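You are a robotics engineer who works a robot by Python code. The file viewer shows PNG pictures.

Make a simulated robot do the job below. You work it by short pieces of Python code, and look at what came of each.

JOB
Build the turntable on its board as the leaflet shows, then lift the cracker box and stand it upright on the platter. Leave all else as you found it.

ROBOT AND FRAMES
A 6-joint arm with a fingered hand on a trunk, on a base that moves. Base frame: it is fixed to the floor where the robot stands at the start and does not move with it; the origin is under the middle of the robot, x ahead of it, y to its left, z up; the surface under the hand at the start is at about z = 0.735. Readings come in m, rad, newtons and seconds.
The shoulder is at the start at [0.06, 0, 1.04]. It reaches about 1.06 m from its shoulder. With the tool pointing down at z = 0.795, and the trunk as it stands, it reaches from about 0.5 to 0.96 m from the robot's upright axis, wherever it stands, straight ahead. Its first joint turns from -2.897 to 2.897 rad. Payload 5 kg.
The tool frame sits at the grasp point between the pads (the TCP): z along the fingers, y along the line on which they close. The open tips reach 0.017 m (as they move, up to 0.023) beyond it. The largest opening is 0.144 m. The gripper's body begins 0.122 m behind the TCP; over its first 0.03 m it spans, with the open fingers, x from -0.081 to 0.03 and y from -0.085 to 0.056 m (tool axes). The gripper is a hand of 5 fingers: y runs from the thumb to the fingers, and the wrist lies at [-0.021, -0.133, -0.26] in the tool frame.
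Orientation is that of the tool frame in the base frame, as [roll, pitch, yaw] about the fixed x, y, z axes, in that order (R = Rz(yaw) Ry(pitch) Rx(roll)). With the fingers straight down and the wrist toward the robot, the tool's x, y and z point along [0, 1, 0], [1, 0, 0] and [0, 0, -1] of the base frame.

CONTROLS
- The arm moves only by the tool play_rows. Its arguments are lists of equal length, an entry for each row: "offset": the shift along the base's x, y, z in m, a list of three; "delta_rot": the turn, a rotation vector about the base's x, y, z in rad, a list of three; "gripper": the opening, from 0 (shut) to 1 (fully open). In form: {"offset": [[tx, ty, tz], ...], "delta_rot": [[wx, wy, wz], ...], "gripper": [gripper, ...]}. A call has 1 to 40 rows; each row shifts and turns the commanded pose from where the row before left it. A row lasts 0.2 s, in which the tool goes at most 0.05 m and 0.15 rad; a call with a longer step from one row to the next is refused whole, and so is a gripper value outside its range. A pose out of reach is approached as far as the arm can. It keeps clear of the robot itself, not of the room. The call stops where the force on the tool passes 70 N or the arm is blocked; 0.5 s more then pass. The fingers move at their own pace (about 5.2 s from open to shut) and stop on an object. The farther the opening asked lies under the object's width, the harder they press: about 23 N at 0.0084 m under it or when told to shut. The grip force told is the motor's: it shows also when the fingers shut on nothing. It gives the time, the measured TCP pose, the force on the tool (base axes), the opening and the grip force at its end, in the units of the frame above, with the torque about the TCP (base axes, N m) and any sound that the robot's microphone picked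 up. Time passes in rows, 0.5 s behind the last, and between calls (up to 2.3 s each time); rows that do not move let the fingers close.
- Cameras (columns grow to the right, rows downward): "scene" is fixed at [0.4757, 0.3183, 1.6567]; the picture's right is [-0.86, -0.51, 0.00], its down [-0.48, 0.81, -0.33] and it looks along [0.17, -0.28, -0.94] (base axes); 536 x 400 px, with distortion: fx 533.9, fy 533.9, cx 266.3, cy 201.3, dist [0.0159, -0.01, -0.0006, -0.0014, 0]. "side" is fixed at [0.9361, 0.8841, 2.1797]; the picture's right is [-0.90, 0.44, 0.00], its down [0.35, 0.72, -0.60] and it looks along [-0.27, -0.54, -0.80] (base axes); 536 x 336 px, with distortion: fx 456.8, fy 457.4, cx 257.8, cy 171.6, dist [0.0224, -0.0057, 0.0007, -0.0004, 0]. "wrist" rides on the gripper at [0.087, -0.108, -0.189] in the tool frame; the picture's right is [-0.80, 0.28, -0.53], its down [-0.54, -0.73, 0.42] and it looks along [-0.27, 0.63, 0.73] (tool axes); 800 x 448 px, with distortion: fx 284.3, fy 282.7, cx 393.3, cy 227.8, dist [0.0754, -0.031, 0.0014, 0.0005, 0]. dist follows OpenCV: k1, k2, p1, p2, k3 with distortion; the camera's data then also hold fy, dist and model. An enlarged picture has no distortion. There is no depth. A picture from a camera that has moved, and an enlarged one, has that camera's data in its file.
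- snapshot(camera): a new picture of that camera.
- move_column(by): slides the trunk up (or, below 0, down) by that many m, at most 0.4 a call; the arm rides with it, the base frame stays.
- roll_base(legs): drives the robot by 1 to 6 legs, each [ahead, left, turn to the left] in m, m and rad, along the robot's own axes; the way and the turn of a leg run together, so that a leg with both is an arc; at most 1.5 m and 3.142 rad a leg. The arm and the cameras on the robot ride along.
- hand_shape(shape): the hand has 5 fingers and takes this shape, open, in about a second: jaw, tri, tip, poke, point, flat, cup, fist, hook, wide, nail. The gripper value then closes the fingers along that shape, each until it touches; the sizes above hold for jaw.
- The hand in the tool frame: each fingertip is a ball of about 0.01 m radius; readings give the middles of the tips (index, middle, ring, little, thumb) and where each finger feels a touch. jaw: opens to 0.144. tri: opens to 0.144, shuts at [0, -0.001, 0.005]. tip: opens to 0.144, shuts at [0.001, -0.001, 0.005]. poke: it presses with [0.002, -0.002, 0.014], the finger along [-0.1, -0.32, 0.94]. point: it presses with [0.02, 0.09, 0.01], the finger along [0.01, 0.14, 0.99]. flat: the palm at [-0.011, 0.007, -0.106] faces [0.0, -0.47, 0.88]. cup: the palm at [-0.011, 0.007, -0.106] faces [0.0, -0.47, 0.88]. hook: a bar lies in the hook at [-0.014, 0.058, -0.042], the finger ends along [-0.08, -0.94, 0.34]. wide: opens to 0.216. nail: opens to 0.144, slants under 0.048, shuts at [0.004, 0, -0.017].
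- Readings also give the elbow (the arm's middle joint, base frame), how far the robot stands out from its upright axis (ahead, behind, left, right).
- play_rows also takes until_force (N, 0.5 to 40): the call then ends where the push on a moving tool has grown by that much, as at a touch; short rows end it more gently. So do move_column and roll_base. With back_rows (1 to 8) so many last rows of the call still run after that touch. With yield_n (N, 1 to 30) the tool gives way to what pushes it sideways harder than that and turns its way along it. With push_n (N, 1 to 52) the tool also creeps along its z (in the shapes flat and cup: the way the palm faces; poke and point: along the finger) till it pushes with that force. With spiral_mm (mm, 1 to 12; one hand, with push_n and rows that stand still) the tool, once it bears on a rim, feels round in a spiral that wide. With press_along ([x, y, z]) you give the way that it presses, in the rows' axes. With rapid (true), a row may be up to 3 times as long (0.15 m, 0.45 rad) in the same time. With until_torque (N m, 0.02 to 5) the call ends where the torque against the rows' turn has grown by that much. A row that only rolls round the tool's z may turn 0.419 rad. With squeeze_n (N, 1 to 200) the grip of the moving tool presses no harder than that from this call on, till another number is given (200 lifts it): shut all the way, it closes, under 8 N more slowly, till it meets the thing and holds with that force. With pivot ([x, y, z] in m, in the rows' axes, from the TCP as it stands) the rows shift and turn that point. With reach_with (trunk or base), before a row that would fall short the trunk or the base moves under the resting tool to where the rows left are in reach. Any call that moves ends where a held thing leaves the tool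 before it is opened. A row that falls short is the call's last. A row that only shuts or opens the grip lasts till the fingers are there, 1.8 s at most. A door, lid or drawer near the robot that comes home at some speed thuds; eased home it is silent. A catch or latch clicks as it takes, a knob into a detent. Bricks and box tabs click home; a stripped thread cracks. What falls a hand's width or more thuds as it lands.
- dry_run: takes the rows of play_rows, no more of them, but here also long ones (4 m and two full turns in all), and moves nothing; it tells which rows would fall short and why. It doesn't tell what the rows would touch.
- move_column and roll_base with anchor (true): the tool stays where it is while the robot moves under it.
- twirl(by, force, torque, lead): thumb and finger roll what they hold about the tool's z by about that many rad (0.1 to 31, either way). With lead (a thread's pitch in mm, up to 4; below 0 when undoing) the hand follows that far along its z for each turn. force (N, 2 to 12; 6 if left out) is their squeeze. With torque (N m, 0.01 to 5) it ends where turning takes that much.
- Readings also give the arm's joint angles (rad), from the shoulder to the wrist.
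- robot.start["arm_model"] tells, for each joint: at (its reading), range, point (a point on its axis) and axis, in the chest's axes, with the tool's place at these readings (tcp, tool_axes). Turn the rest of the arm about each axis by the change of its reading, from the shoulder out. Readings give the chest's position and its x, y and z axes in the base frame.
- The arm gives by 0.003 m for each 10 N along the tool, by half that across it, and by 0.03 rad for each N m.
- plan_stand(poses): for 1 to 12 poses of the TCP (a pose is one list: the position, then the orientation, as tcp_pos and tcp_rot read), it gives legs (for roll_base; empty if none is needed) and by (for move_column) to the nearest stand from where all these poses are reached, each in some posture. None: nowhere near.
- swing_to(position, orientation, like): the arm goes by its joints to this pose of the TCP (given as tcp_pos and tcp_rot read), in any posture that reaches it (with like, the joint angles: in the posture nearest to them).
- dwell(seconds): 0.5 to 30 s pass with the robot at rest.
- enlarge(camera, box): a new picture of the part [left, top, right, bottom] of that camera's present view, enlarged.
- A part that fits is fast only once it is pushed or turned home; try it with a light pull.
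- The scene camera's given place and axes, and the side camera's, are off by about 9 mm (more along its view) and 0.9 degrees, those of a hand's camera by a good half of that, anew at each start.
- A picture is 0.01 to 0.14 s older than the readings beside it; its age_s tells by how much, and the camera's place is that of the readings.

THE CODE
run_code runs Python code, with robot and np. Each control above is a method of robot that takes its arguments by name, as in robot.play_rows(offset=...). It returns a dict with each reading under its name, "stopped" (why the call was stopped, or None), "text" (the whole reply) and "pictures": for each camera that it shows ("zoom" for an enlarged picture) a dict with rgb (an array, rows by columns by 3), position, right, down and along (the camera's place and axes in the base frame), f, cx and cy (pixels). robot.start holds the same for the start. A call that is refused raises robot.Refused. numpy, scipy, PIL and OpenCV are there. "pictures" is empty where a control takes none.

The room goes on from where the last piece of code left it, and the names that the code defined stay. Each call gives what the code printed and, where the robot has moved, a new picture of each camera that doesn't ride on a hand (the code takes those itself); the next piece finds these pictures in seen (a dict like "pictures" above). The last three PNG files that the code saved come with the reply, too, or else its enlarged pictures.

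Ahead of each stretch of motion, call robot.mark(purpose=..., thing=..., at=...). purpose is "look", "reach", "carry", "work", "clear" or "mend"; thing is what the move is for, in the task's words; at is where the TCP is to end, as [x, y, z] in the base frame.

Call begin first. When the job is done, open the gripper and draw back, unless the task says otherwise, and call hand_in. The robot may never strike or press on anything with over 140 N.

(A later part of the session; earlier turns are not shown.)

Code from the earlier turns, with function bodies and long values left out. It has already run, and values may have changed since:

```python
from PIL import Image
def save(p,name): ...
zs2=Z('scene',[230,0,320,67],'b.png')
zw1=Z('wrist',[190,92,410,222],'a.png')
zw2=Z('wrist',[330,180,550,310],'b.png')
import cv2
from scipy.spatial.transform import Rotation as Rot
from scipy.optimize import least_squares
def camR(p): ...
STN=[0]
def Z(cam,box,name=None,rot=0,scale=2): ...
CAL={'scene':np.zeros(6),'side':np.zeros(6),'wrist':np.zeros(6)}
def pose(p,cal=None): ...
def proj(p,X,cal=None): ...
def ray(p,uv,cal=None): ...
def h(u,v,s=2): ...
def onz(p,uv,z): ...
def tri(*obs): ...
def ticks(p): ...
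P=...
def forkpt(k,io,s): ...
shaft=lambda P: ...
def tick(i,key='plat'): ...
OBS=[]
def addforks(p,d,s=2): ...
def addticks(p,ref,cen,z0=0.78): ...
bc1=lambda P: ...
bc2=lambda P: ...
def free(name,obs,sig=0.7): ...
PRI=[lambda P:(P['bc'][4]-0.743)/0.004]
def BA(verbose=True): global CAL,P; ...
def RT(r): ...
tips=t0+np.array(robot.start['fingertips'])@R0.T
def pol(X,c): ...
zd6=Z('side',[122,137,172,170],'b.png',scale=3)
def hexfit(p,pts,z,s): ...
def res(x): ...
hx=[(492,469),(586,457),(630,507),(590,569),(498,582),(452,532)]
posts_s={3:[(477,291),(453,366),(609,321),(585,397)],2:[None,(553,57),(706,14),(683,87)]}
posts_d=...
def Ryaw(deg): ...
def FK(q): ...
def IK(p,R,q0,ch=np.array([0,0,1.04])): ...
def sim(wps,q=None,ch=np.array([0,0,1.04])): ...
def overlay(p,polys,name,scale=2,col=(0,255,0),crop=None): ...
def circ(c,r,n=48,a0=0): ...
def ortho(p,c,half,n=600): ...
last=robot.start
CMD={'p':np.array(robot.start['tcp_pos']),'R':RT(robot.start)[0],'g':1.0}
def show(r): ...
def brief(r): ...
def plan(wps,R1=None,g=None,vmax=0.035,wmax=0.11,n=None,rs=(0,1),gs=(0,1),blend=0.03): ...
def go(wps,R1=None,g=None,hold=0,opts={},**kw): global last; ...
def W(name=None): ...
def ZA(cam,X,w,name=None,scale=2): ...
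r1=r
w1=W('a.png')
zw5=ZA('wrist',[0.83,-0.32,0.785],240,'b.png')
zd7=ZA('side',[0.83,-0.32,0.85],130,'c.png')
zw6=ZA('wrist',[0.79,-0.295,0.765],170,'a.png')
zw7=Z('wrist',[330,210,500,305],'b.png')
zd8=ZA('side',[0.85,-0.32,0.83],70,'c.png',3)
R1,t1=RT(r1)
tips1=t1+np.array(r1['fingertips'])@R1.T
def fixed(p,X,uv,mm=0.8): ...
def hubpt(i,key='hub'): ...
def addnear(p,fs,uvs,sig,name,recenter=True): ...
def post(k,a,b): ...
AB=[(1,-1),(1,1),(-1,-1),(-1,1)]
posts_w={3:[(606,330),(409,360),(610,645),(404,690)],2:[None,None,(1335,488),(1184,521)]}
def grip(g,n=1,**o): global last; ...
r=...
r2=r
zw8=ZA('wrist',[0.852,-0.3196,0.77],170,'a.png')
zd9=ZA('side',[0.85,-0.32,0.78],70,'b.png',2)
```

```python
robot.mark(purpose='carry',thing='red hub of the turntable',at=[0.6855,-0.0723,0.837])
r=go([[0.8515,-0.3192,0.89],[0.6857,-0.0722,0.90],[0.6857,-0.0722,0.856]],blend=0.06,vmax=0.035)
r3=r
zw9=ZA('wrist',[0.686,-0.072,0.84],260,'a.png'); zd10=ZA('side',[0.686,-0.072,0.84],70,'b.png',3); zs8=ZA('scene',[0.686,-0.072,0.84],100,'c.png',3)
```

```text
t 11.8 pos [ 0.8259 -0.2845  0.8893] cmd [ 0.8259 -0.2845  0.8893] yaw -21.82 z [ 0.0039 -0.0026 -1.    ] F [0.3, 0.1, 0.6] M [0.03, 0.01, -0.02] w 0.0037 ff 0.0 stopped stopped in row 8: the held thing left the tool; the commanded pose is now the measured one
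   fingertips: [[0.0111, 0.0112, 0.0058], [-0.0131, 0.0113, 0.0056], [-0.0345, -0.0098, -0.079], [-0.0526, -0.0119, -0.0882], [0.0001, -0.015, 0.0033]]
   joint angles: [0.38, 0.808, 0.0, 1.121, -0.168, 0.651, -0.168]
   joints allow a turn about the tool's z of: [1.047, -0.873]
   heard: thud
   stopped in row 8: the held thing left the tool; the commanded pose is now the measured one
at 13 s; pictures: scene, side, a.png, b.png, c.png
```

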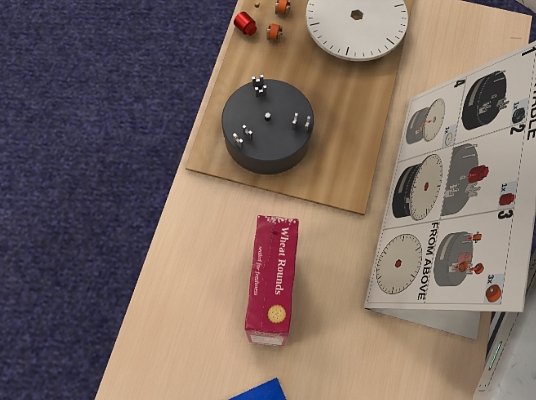

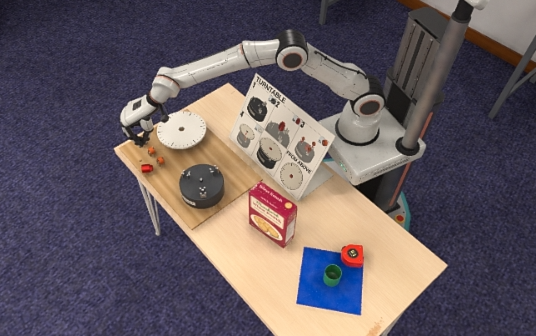

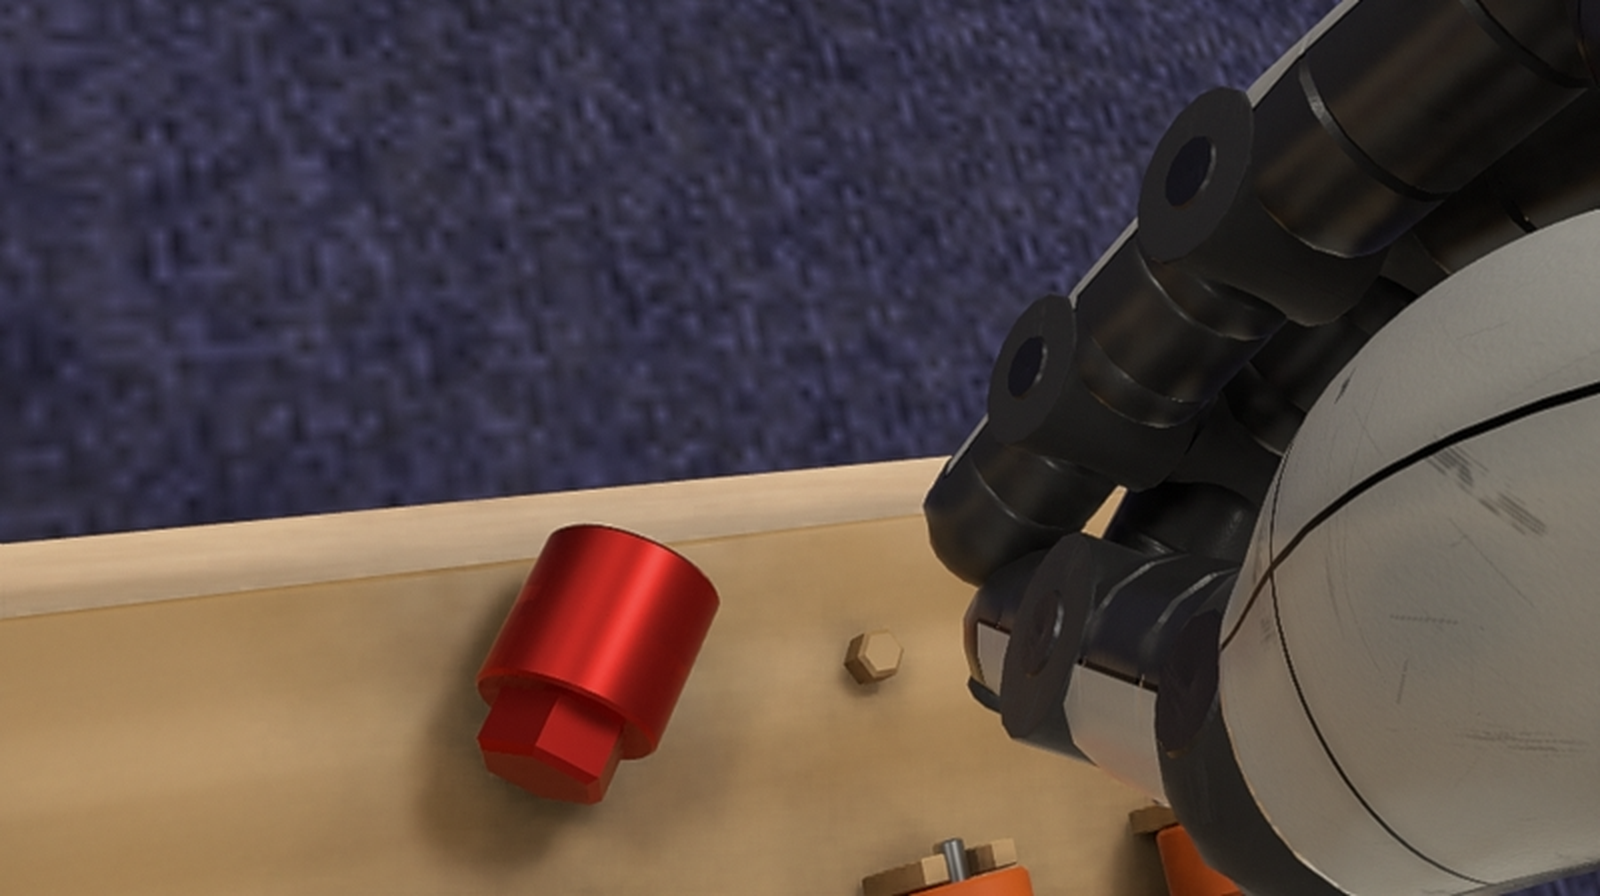

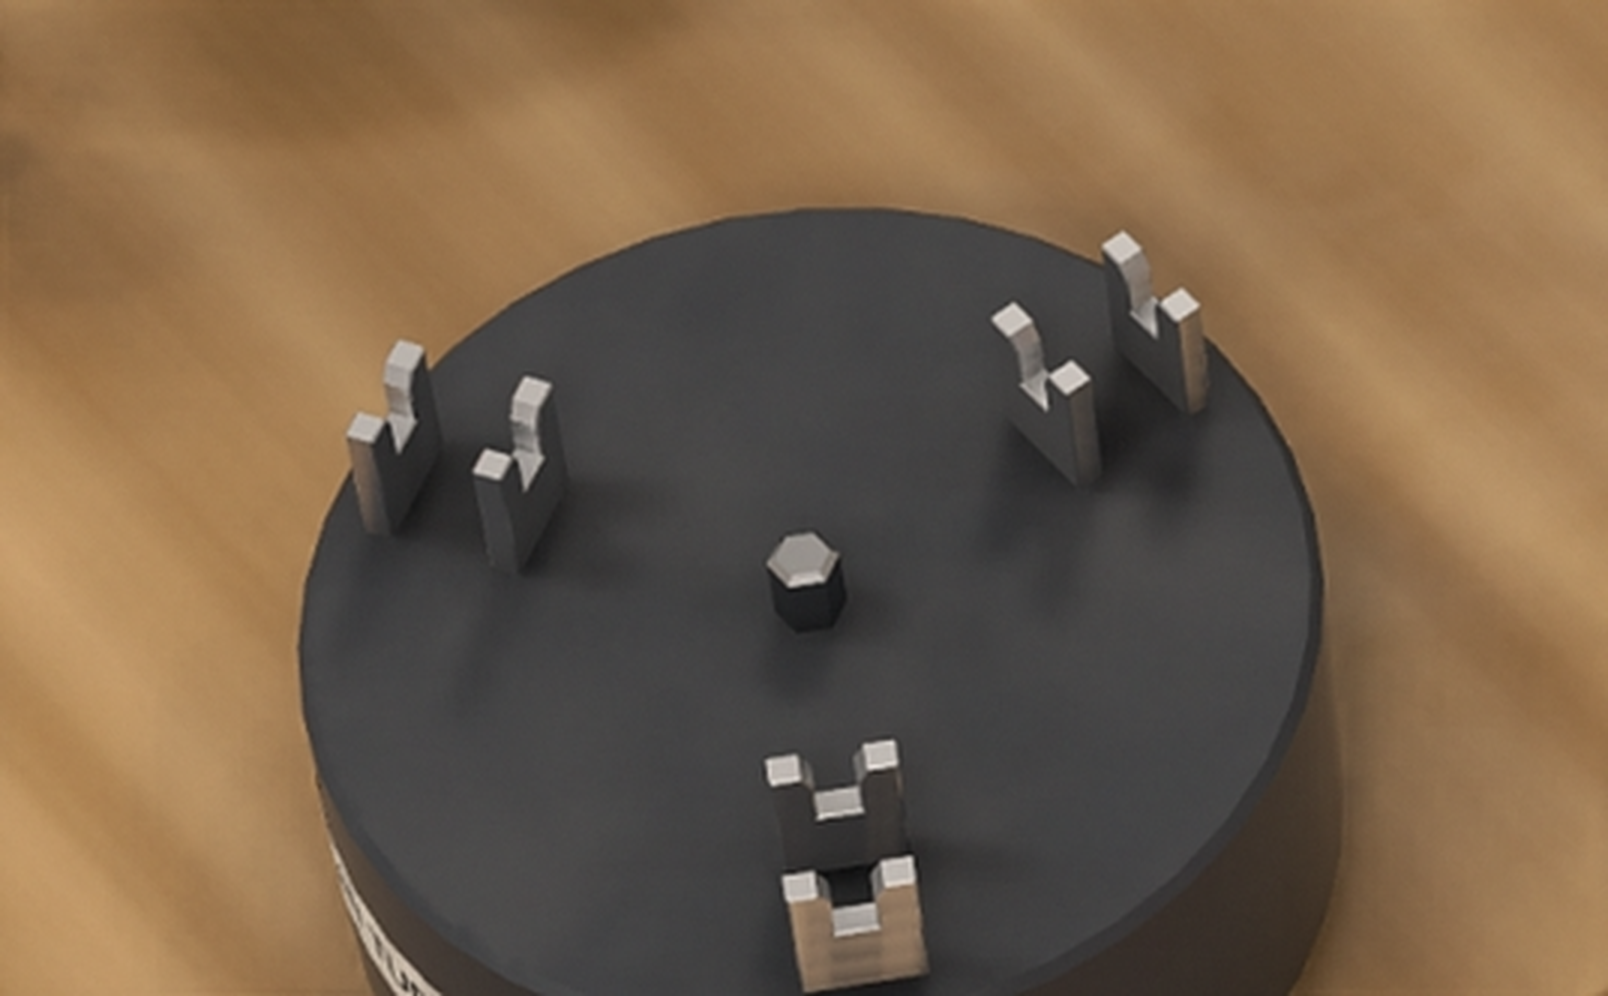

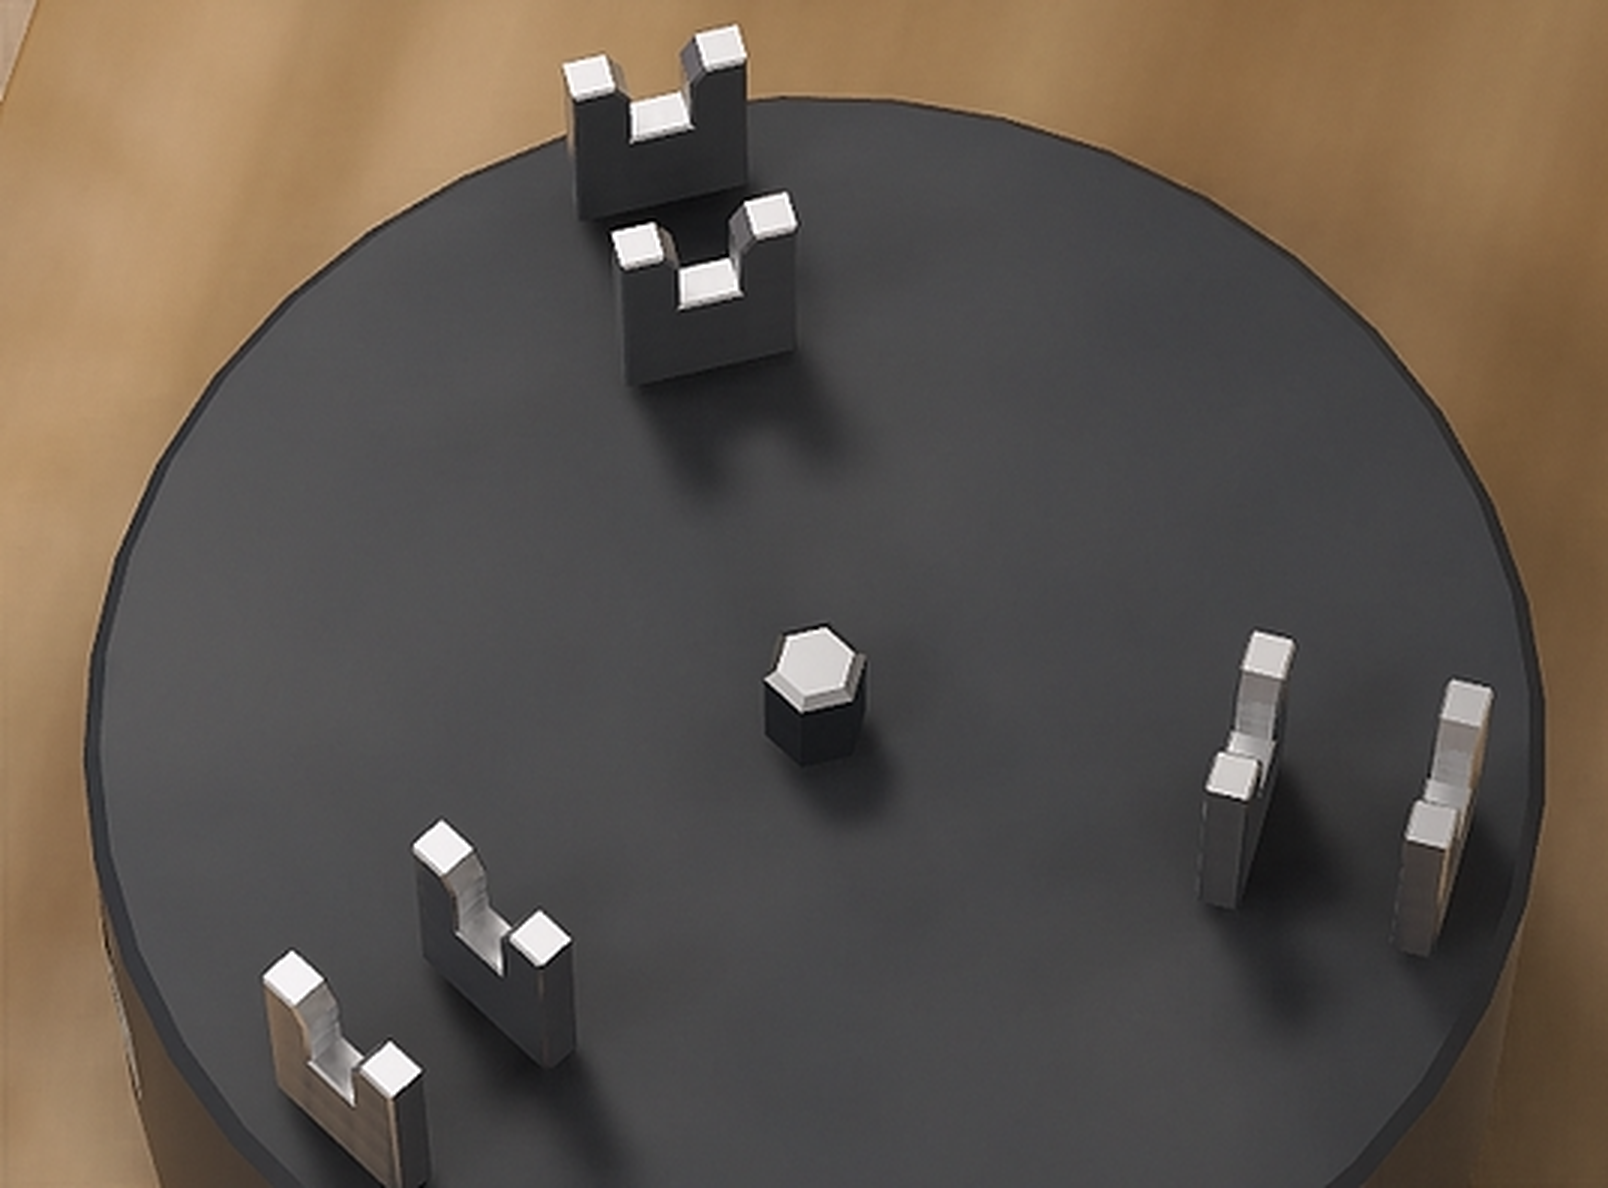

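```python
X=[0.85,-0.255,0.76]
zw10=ZA('wrist',X,135,'a.png'); zd11=ZA('side',X,60,'b.png',2); zs9=ZA('scene',X,70,'c.png',2)
print(robot.snapshot(camera='side')['text'])
```

```text
taken
at 13 s; pictures: a.png, b.png, c.png
```

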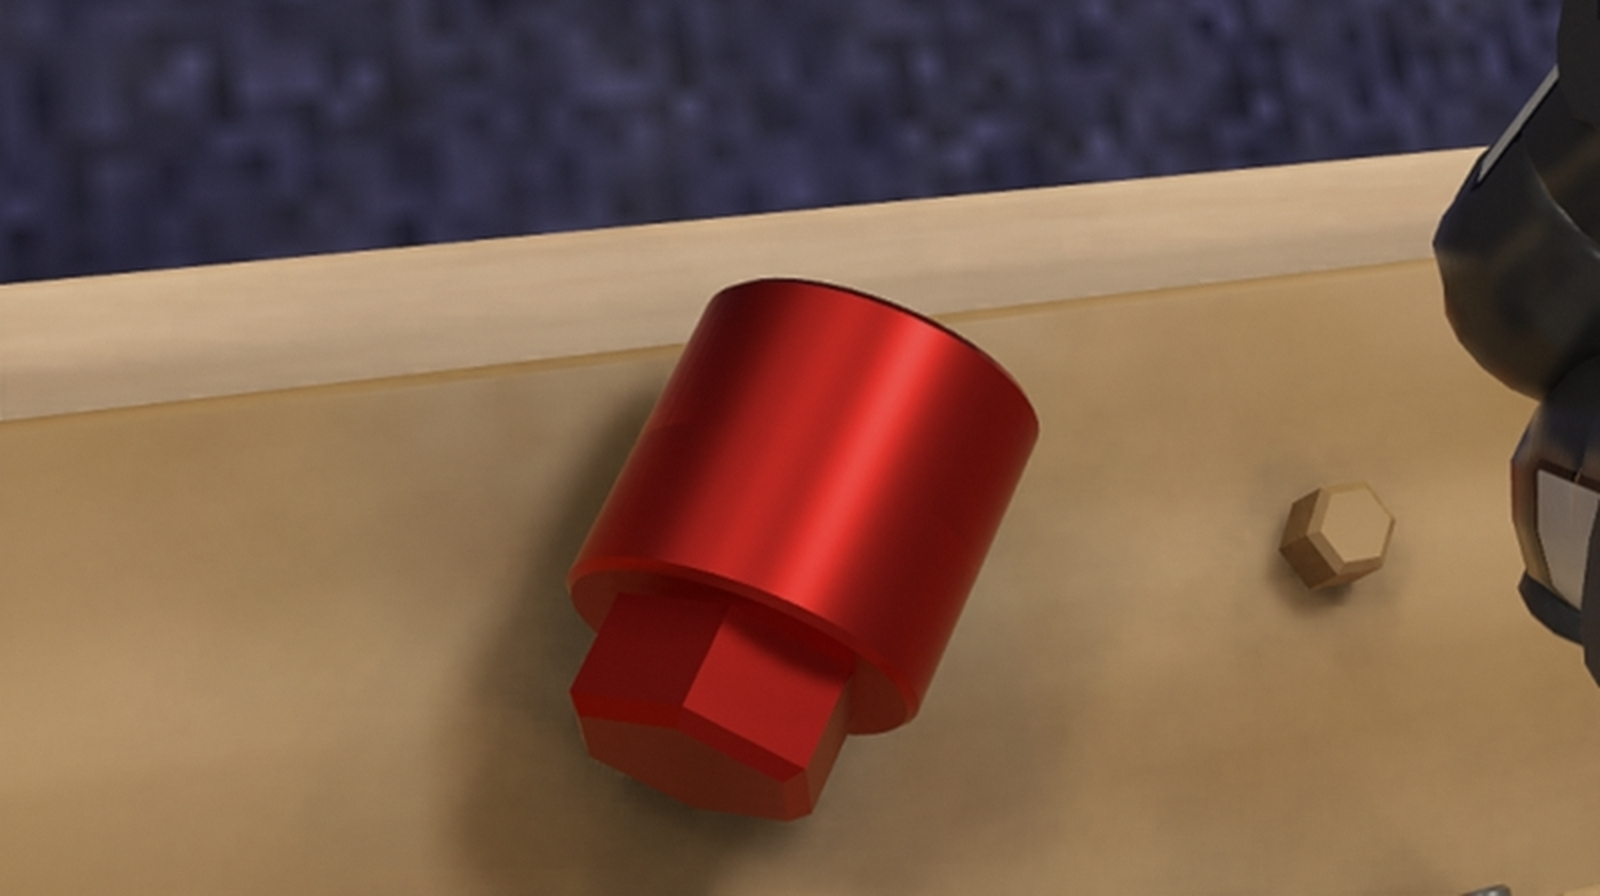

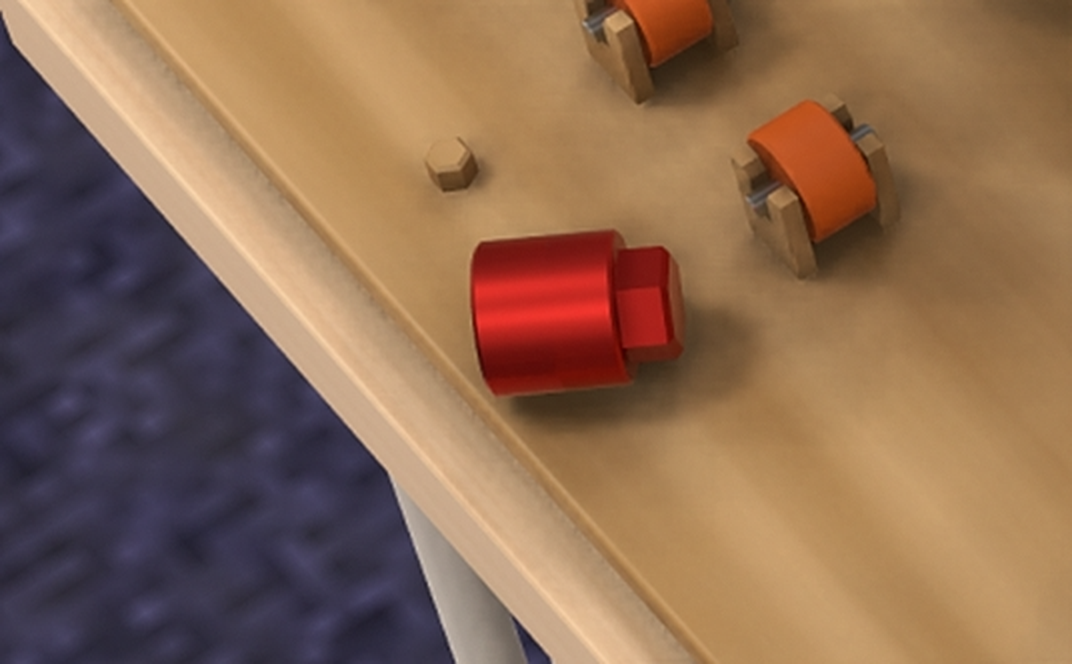

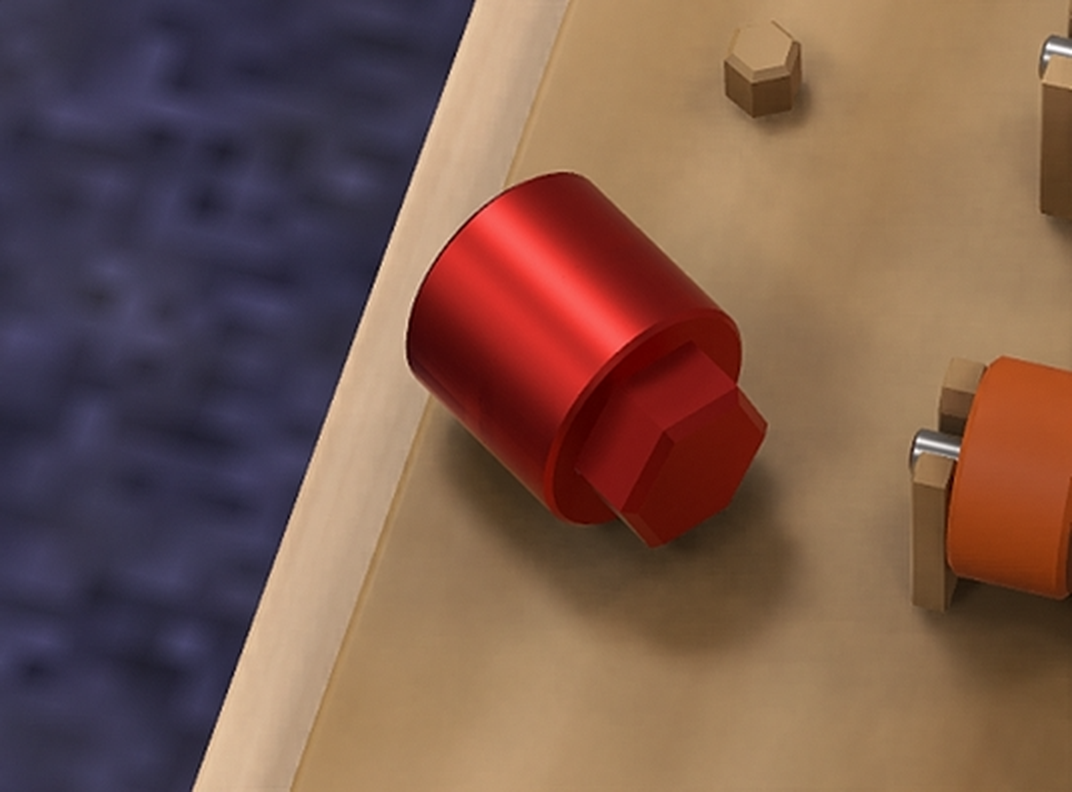

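```python
from scipy.spatial import ConvexHull
CAL['w%d'%zw10['st']]=np.zeros(6)
peg=lambda P:np.array([P['hub'][0],P['hub'][1],P['pegz'][0]]); P['pegz']=np.array([0.751])
for p,uv in ((zw10,(1358,522)),(zd11,(449,152)),(zs9,(763,44))): OBS.append((p,peg,h(*uv),0.8,'peg'))
OBS.append((zw9,post(3,1,-1),h(1004,853),1,'post'));OBS.append((zw9,post(3,1,1),h(932,870),1,'post'))
BA(False); print(P['hub'],P['pegz'],CAL['w%d'%zw10['st']])
def cmask(p,kind):
    a=cv2.GaussianBlur(p['rgb'].astype(np.float32),(0,0),0.7); R,G,B=a[...,0],a[...,1],a[...,2]
    if kind=='red': m=(R>1.9*G+6)&((G-B)<0.16*R+2)&(R>22)
    else: m=(R>1.75*G+2)&((G-B)>0.14*R)&(R>35)
    m=cv2.morphologyEx(m.astype(np.uint8),cv2.MORPH_OPEN,np.ones((3,3))); return cv2.morphologyEx(m,cv2.MORPH_CLOSE,np.ones((5,5)))
def contour(p,kind,X,n=160):
    m=cmask(p,kind); cs,_=cv2.findContours(m,cv2.RETR_EXTERNAL,cv2.CHAIN_APPROX_NONE); u=proj(p,X)
    cs=[c[:,0].astype(float) for c in cs if cv2.contourArea(c)>150]
    c=min(cs,key=lambda c:np.linalg.norm(c.mean(0)-u)); H,Wd=m.shape
    c=c[(c[:,0]>1)&(c[:,1]>1)&(c[:,0]<Wd-2)&(c[:,1]<H-2)]
    return c[::max(1,len(c)//n)]
HD=[0.017,0.030,0.041,0.0127]
def hubmodel(d=None):
    r,hc,ht,rh=d if d is not None else HD
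    cyl=np.vstack([circ([0,0,0],r-.0003,36),circ([0,0,.0003],r,36),circ([0,0,hc-.001],r,36),circ([0,0,hc],r-.001,36)])
    hexa=np.vstack([circ([0,0,hc],rh,6),circ([0,0,ht-.0015],rh,6),circ([0,0,ht],rh-.0016,6)])
    return [cyl,hexa]
def sdist(p,parts,pts):
    D=[]
    for X in parts:
        E=ConvexHull(proj(p,X)).equations; D.append((pts@E[:,:2].T+E[:,2]).max(1))
    t,R=pose(p); return (np.min(D,0)+0.5)*((parts[0].mean(0)-t)@R)[2]/p['f']*1000
def fitobj(pics,kind,model,t0,R0,extra=None,dims=None,cen=np.zeros(3)):
    C=[contour(p,kind,t0+R0@cen) for p in pics]
    def ps(x):
        R=Rot.from_rotvec(x[3:6]).as_matrix()@R0; return t0+R0@cen+x[:3]-R@cen,R
    def raw(x):
        t,R=ps(x); parts=[t+m@R.T for m in model(x[6:] if dims is not None else None)]
        return np.concatenate([sdist(p,parts,c) for p,c in zip(pics,C)])
    x=np.r_[np.zeros(6),dims if dims is not None else []]
    for sc in (3,1.5,.7,.35,.25,.25):
        e=raw(x); w=np.sqrt(np.where(e<0,1/(1+(e/sc)**2)**2,1/(1+(e/(2*sc))**2)))
        x=least_squares(lambda x:np.r_[raw(x)*w,extra(*ps(x)) if extra else [],x[3:6]*0.1],x,x_scale=np.r_[[1e-3]*3,[.03]*3,[1e-3]*(len(x)-6)],max_nfev=12).x
    e=raw(x); print('inliers',np.mean(np.abs(e)<.4).round(2),'rms',np.sqrt(np.mean(e[np.abs(e)<.6]**2)).round(3),'dims',x[6:])
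    return ps(x)
def showfit(pics,model,t,R,name,sz=500,half=0.04,more=[]):
    ims=[]
    for p in pics:
        parts=[t+m@R.T for m in model()]; c=np.vstack(parts).mean(0); u=proj(p,c); tt,RR=pose(p); hp=half*p['f']/((c-tt)@RR)[2]; k=sz/2/hp
        M=np.array([[k,0,sz/2-k*u[0]],[0,k,sz/2-k*u[1]]]); im=cv2.warpAffine(p['rgb'],M,(sz,sz),flags=cv2.INTER_CUBIC)
        im=(255*(im/255.)**0.75).astype(np.uint8)
        for X in parts+more:
            uv=proj(p,X); uv=uv[ConvexHull(uv).vertices]*k+M[:,2]; cv2.polylines(im,[np.round(uv*16).astype(np.int32)],True,(0,255,0),1,cv2.LINE_AA,4)
        ims.append(im)
    Image.fromarray(np.hstack(ims)).save(name)
top=[tri((zw10,h(*a)),(zs9,h(*b)))[0] for a,b in (((582,716),(638,516)),((678,727),(675,441)),((784,782),(737,401)))]; print(top)
u=np.array([np.cos(np.radians(158)),np.sin(np.radians(158)),0]); up=np.array([0,0,1.]); Rh=np.array([up,np.cross(u,up),u]).T
ct=top[0]+top[2]-top[1]; print(ct)
th,Rh=fitobj([zw10,zd11,zs9],'red',hubmodel,ct-0.041*u,Rh,dims=HD,cen=np.array([0,0,.018])); print(th,Rh,np.degrees(np.arctan2(Rh[1,2],Rh[0,2])))
showfit([zw10,zd11,zs9],hubmodel,th,Rh,'a.png')
Rz=lambda d:Rot.from_euler('z',d,degrees=True).as_matrix()
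t_,R_=fitobj([zw8,zd9],'red',hubmodel,np.array([.8524,-.3196,.7436]),Rz(-15.5),cen=np.array([0,0,.018])); print(t_,R_)
showfit([zw8,zd9],hubmodel,t_,R_,'b.png')
```

```text
[ 0.8523 -0.3197  0.7847 -0.2802  0.0112] [0.7502] [-0.0002  0.0002 -0.0013 -0.0003  0.0001  0.    ]
[array([ 0.8222, -0.2368,  0.7665]), array([ 0.8196, -0.2424,  0.7772]), array([ 0.8159, -0.252 ,  0.7768])]
[ 0.8184 -0.2464  0.7661]
inliers 0.37 rms 0.317 dims [0.0169 0.0311 0.042  0.0132]
[ 0.8587 -0.2626  0.7615] [[ 0.0567  0.3647 -0.9294]
 [-0.0509  0.9307  0.3621]
 [ 0.9971  0.0268  0.0713]] 158.71228785252976
inliers 0.37 rms 0.299 dims []
[ 0.8507 -0.3167  0.7443] [[ 0.9512  0.3061  0.0381]
 [-0.3031  0.9505 -0.068 ]
 [-0.057   0.0532  0.997 ]]
at 13 s; pictures: a.png, b.png
```

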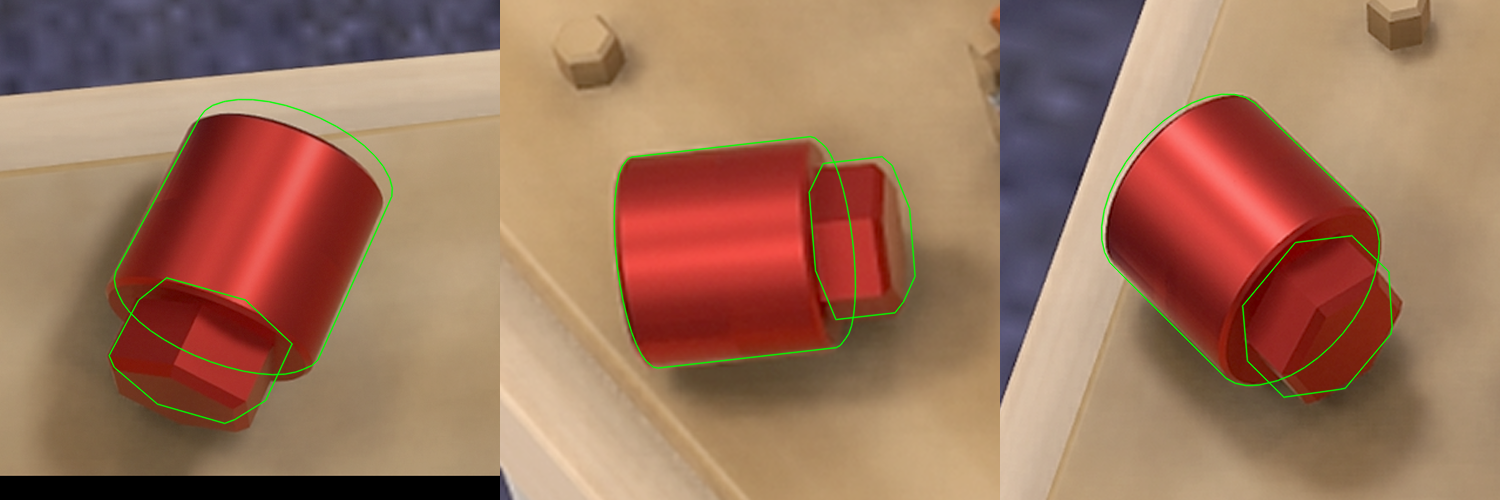

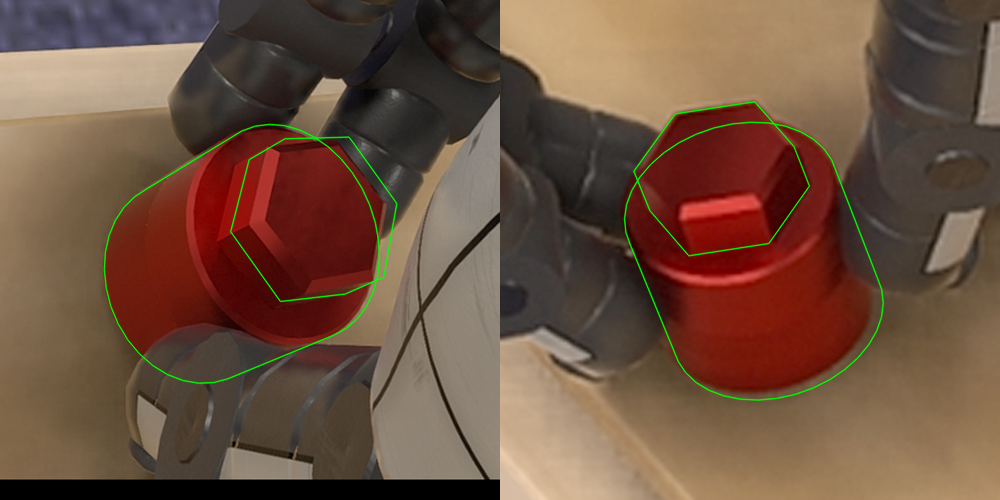

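```python
for o in OBS[-5:]: print(o[0]['cam'],o[4],proj(o[0],o[1](P))-o[2])
print([tri((zw10,h(*a)),(zs9,h(*b))) for a,b in (((582,716),(638,516)),((678,727),(675,441)),((784,782),(737,401)))])
ims=[]
for p in (zw10,zd11,zs9,zw8,zd9):
    im=p['rgb'].copy(); m=cmask(p,'red'); cs,_=cv2.findContours(m,cv2.RETR_EXTERNAL,cv2.CHAIN_APPROX_NONE); cv2.drawContours(im,cs,-1,(0,255,0),1)
    o=np.zeros((448,536,3),np.uint8); im=im[:,130:666] if im.shape[1]==800 else im; o[:im.shape[0]]=im; ims.append(o)
ims.append(0*ims[0]); Image.fromarray(np.vstack([np.hstack(ims[:3]),np.hstack(ims[3:])])).save('a.png')
for rr,p in ((robot.start,zw1),(r1,zw5),(r2,zw8),(r3,zw9),(r3,zw10)):
    R,t=RT(rr); print((p['position']-t)@R, Rot.from_matrix(R.T@camR(p)).as_rotvec(),p['position'],p['age_s'])
```

```text
wrist peg [ 6.2841 -5.0816]
side peg [-0.292   1.4257]
scene peg [-0.125   3.9653]
wrist post [-155.1907   34.0761]
wrist post [-163.1803   36.6056]
[(array([ 0.8222, -0.2368,  0.7665]), [np.float64(0.33), np.float64(0.33)]), (array([ 0.8196, -0.2424,  0.7772]), [np.float64(0.27), np.float64(0.27)]), (array([ 0.8159, -0.252 ,  0.7768]), [np.float64(0.38), np.float64(0.38)])]
[ 0.0877 -0.1089 -0.1895] [-0.61    0.8048  2.4824] [ 0.3687 -0.1197  1.1422] 0.05
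[ 0.0872 -0.107  -0.1892] [-0.6145  0.8003  2.481 ] [ 0.7719 -0.2056  1.016 ] 0.018
[ 0.0892 -0.1071 -0.1881] [-0.6111  0.8017  2.483 ] [ 0.784  -0.1978  0.9569] 0.028
[ 0.0882 -0.107  -0.1875] [-0.6089  0.7978  2.4862] [ 0.7586 -0.1623  1.0762] 0.049
[ 0.0882 -0.107  -0.1875] [-0.6089  0.7978  2.4862] [ 0.7586 -0.1623  1.0762] 0.049
at 13 s; pictures: a.png
```

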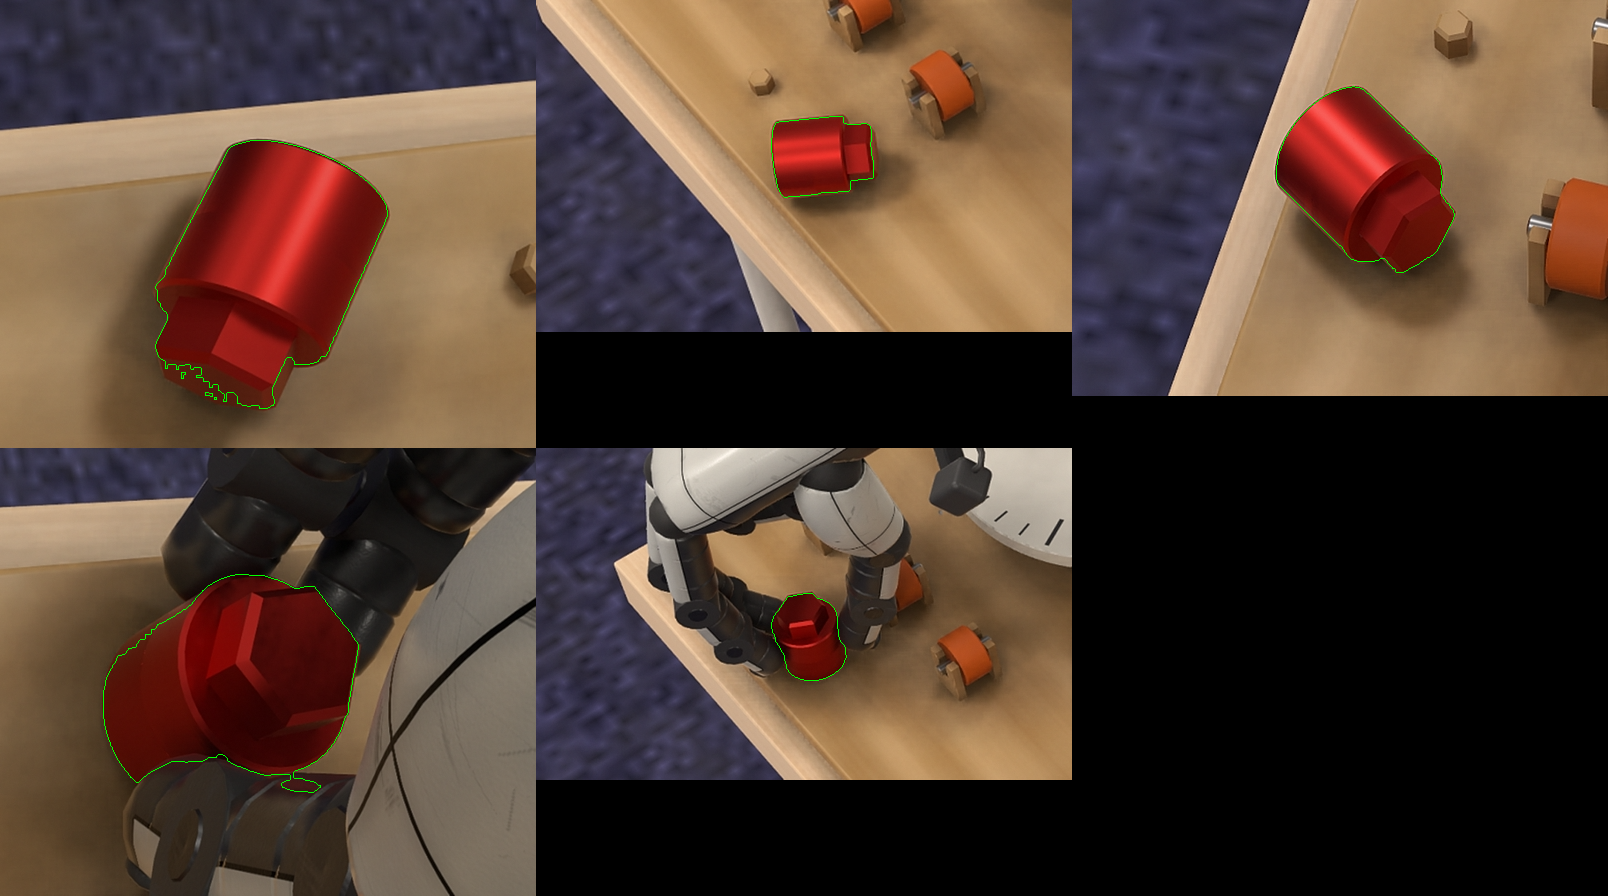

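```python
del OBS[-2:]
OBS.append((zw9,post(2,1,-1),h(1004,853),1,'post'));OBS.append((zw9,post(2,1,1),h(932,870),1,'post'))
addforks(zs8,{'A':[(639,244),(769,212),(589,76),(720,45)],'B':[(1269,653),(1233,774),(1467,703),(1431,825)],'C':[(541,935),(443,847),(391,1068),(293,977)],'S':(816,661)},3)
addforks(zd10,{'A':[(492,463),(533,390),(366,426),(405,353)],'B':[(1012,319),(1071,377),(1121,247),(1180,304)],'C':[(879,753),(783,769),(896,870),(800,885)],'S':(803,554)},3)
def BA(verbose=True):
    global P,CAL
    keys=[('P',k,len(v)) for k,v in P.items()]+[('C',k,6) for k in CAL]
    def un(x):
        p={};c={};i=0
        for t,k,n in keys: (p if t=='P' else c)[k]=x[i:i+n]; i+=n
        return p,c
    grp={}
    for o in OBS: grp.setdefault(id(o[0]),[]).append(o)
    G=[(g[0][0],[o[1] for o in g],np.array([o[2] for o in g]),np.array([o[3] for o in g])[:,None]) for g in grp.values()]
    def res(x):
        p,c=un(x); r=[((proj(pic,np.array([f(p) for f in fs]),c)-uv)/s).ravel() for pic,fs,uv,s in G]
        for k,v in c.items():
            if k in('scene','side'): s=[.006,.006,.009,.010,.010,.010]
            elif k=='wrist': s=[.003,.003,.005,.006,.006,.006]
            else: s=[.0006,.0006,.0006,.002,.002,.002]
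            r.append(v/np.array(s))
        for f in PRI: r.append(np.atleast_1d(f(p)))
        return np.concatenate(r)
    x0=np.concatenate([(P if t=='P' else CAL)[k] for t,k,n in keys])
    s=least_squares(res,x0,x_scale=1e-3,loss='soft_l1',f_scale=2.5,max_nfev=25)
    P,CAL=un(s.x); sd,sc=un(np.sqrt(np.diag(np.linalg.pinv(s.jac.T@s.jac))))
    print('rms',np.sqrt(np.mean(s.fun**2)))
    if verbose:
        for k in P: print(k,P[k],'+-',sd[k])
        for k in CAL: print(k,CAL[k])
    for o in OBS:
        e=proj(o[0],o[1](P))-o[2]
        if np.abs(e).max()>2.5*o[3]: print('out',o[0]['cam'],o[4],e)
BA()
def cmask(p,kind):
    a=cv2.GaussianBlur(p['rgb'].astype(np.float32),(0,0),0.7); R,G,B=a[...,0],a[...,1],a[...,2]
    if kind=='red': m=(R>1.8*G+6)&((G-B)<0.22*R+2)&(R>22)
    else: m=(R>1.75*G+2)&((G-B)>0.14*R)&(R>35)
    m=cv2.morphologyEx(m.astype(np.uint8),cv2.MORPH_OPEN,np.ones((3,3))); return cv2.morphologyEx(m,cv2.MORPH_CLOSE,np.ones((5,5)))
top=[tri((zw10,h(*a)),(zs9,h(*b)))[0] for a,b in (((582,716),(638,516)),((678,727),(675,441)),((784,782),(737,401)))]; print(top)
ct=top[0]+top[2]-top[1]; e=top[1]-ct; e-=u*(e@u); e/=np.linalg.norm(e); print(ct,e)
th,Rh=fitobj([zw10,zd11,zs9],'red',hubmodel,ct-0.041*u,np.array([e,np.cross(u,e),u]).T,dims=HD,cen=np.array([0,0,.018])); print(th,Rh,np.degrees(np.arctan2(Rh[1,2],Rh[0,2])))
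showfit([zw10,zd11,zs9],hubmodel,th,Rh,'a.png')
```

```text
rms 0.563651328567303
base [ 0.6859 -0.0728  0.8365 -0.7952  0.0488  0.071   0.0076] +- [0.0007 0.0009 0.0009 0.002  0.0001 0.0002 0.    ]
shz [0.8244] +- [0.0009]
plat [ 0.6541 -0.3703  0.7844  1.8232  0.0915  0.0866] +- [0.0006 0.0007 0.0009 0.002  0.0002 0.0002]
bc [ 0.4572 -0.0243  0.7845  0.0604  0.744 ] +- [0.0011 0.0012 0.001  0.0012 0.0012]
d1 [0.5855 0.1287 0.9444] +- [0.0011 0.0014 0.0016]
d2 [0.4975 0.2326 0.9447] +- [0.0014 0.0015 0.0017]
d3 [0.5384 0.1102 0.9447] +- [0.0012 0.0014 0.0017]
hub [ 0.8524 -0.3195  0.7847 -0.2792  0.0112] +- [0.0004 0.0007 0.0009 0.0081 0.0001]
cr [ 0.7829 -0.27    0.7699  0.2533  0.0649  0.0113  0.0076] +- [0.0005 0.0007 0.001  0.0025 0.0002 0.0001 0.0001]
pegz [0.7521] +- [0.001]
scene [0.0097 0.0078 0.0002 0.0034 0.0037 0.0088]
side [-0.0006  0.0019 -0.0049 -0.0091  0.0074  0.003 ]
wrist [ 0.0043 -0.0023 -0.0018 -0.0015  0.0035 -0.0014]
w0 [ 0.0002 -0.0002  0.0001  0.0004  0.0008 -0.0006]
w1 [-0.0005  0.0002 -0.0004 -0.001  -0.0019  0.0016]
w4 [ 0.0004 -0.0001  0.0002  0.0005  0.0014 -0.001 ]
[array([ 0.8251, -0.2407,  0.7605]), array([ 0.8226, -0.2465,  0.7709]), array([ 0.8189, -0.2564,  0.7703])]
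[ 0.8214 -0.2506  0.7598] [0.1339 0.3315 0.9339]
inliers 0.95 rms 0.133 dims [0.0168 0.0299 0.0406 0.0128]
[ 0.8595 -0.264   0.7602] [[ 0.1383  0.311  -0.9403]
 [ 0.3454  0.8746  0.3401]
 [ 0.9282 -0.3718  0.0135]] 160.11279060913927
at 13 s; pictures: a.png
```

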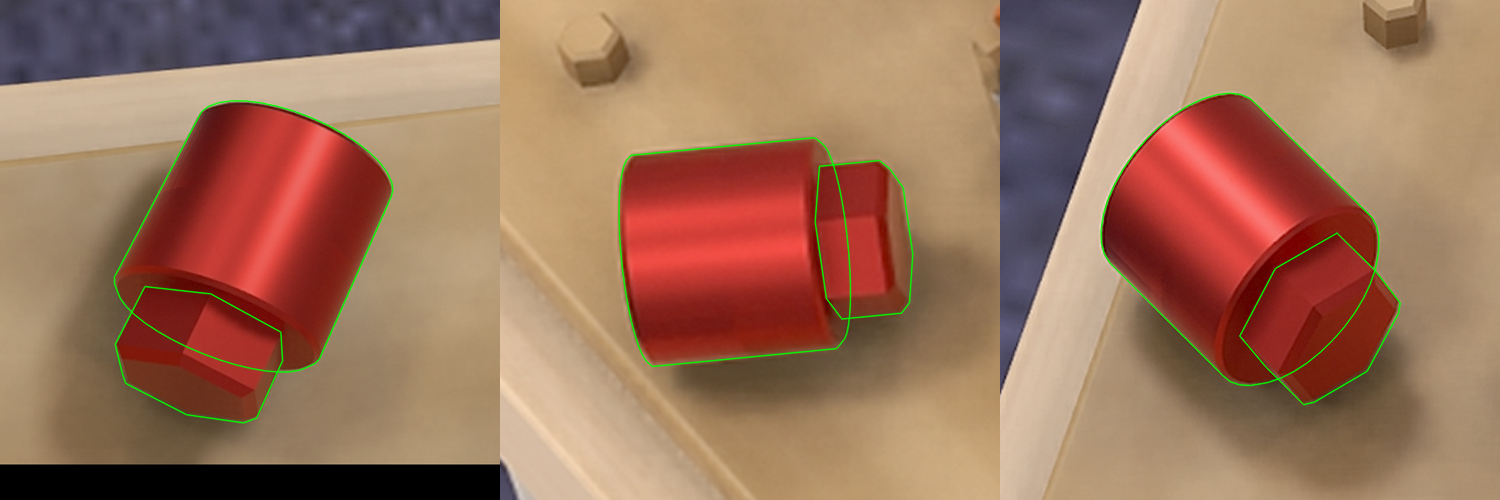

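```python
HD=[0.0168,0.0299,0.0406,0.0128]
tt=lambda X:((X[0]-t1)@R1,X[1])
print('iDIP',tt(tri((zd8,h(490,635,3)),(zw7,h(562,128)))))
print('iPIP',tt(tri((zd8,h(397,516,3)),(w1,h(828,392)))))
print('tIP',tt(tri((zd8,h(1101,455,3)),(zw5,h(812,565)))))
print('tMCP',tt(tri((zd8,h(1082,285,3)),(zw5,h(1042,545)))))
def onx(p,uv,x,R,t):
    o,d=ray(p,uv); o=(o-t)@R; d=d@R; return o+d*(x-o[0])/d[0]
print('ring disc',onx(zd8,h(742,204,3),-0.025,R1,t1),'low',onx(zd8,h(530,275,3),-0.025,R1,t1),onx(zd8,h(530,275,3),-0.05,R1,t1))
print('iMCP',onx(zd8,h(385,205,3),0.012,R1,t1))
print('cam',proj(zd7,pose(w1)[0])*2,zd7['f']*2/np.linalg.norm(pose(w1)[0]-pose(zd7)[0]))
zd12=ZA('side',[0.80,-0.28,0.96],100,'a.png',3)
```

```text
iDIP (array([ 0.0238,  0.0499, -0.0138]), [np.float64(0.21), np.float64(0.21)])
iPIP (array([ 0.0262,  0.0569, -0.0495]), [np.float64(0.12), np.float64(0.12)])
tIP (array([ 0.0116, -0.0531, -0.0231]), [np.float64(0.19), np.float64(0.19)])
tMCP (array([ 0.0142, -0.0581, -0.068 ]), [np.float64(0.23), np.float64(0.23)])
ring disc [-0.025  -0.0019 -0.0566] low [-0.025   0.035  -0.0467] [-0.05    0.0405 -0.0199]
iMCP [ 0.012   0.045  -0.1072]
cam [669.8203 209.5202] 2306.145260434506
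at 13 s; pictures: a.png
```

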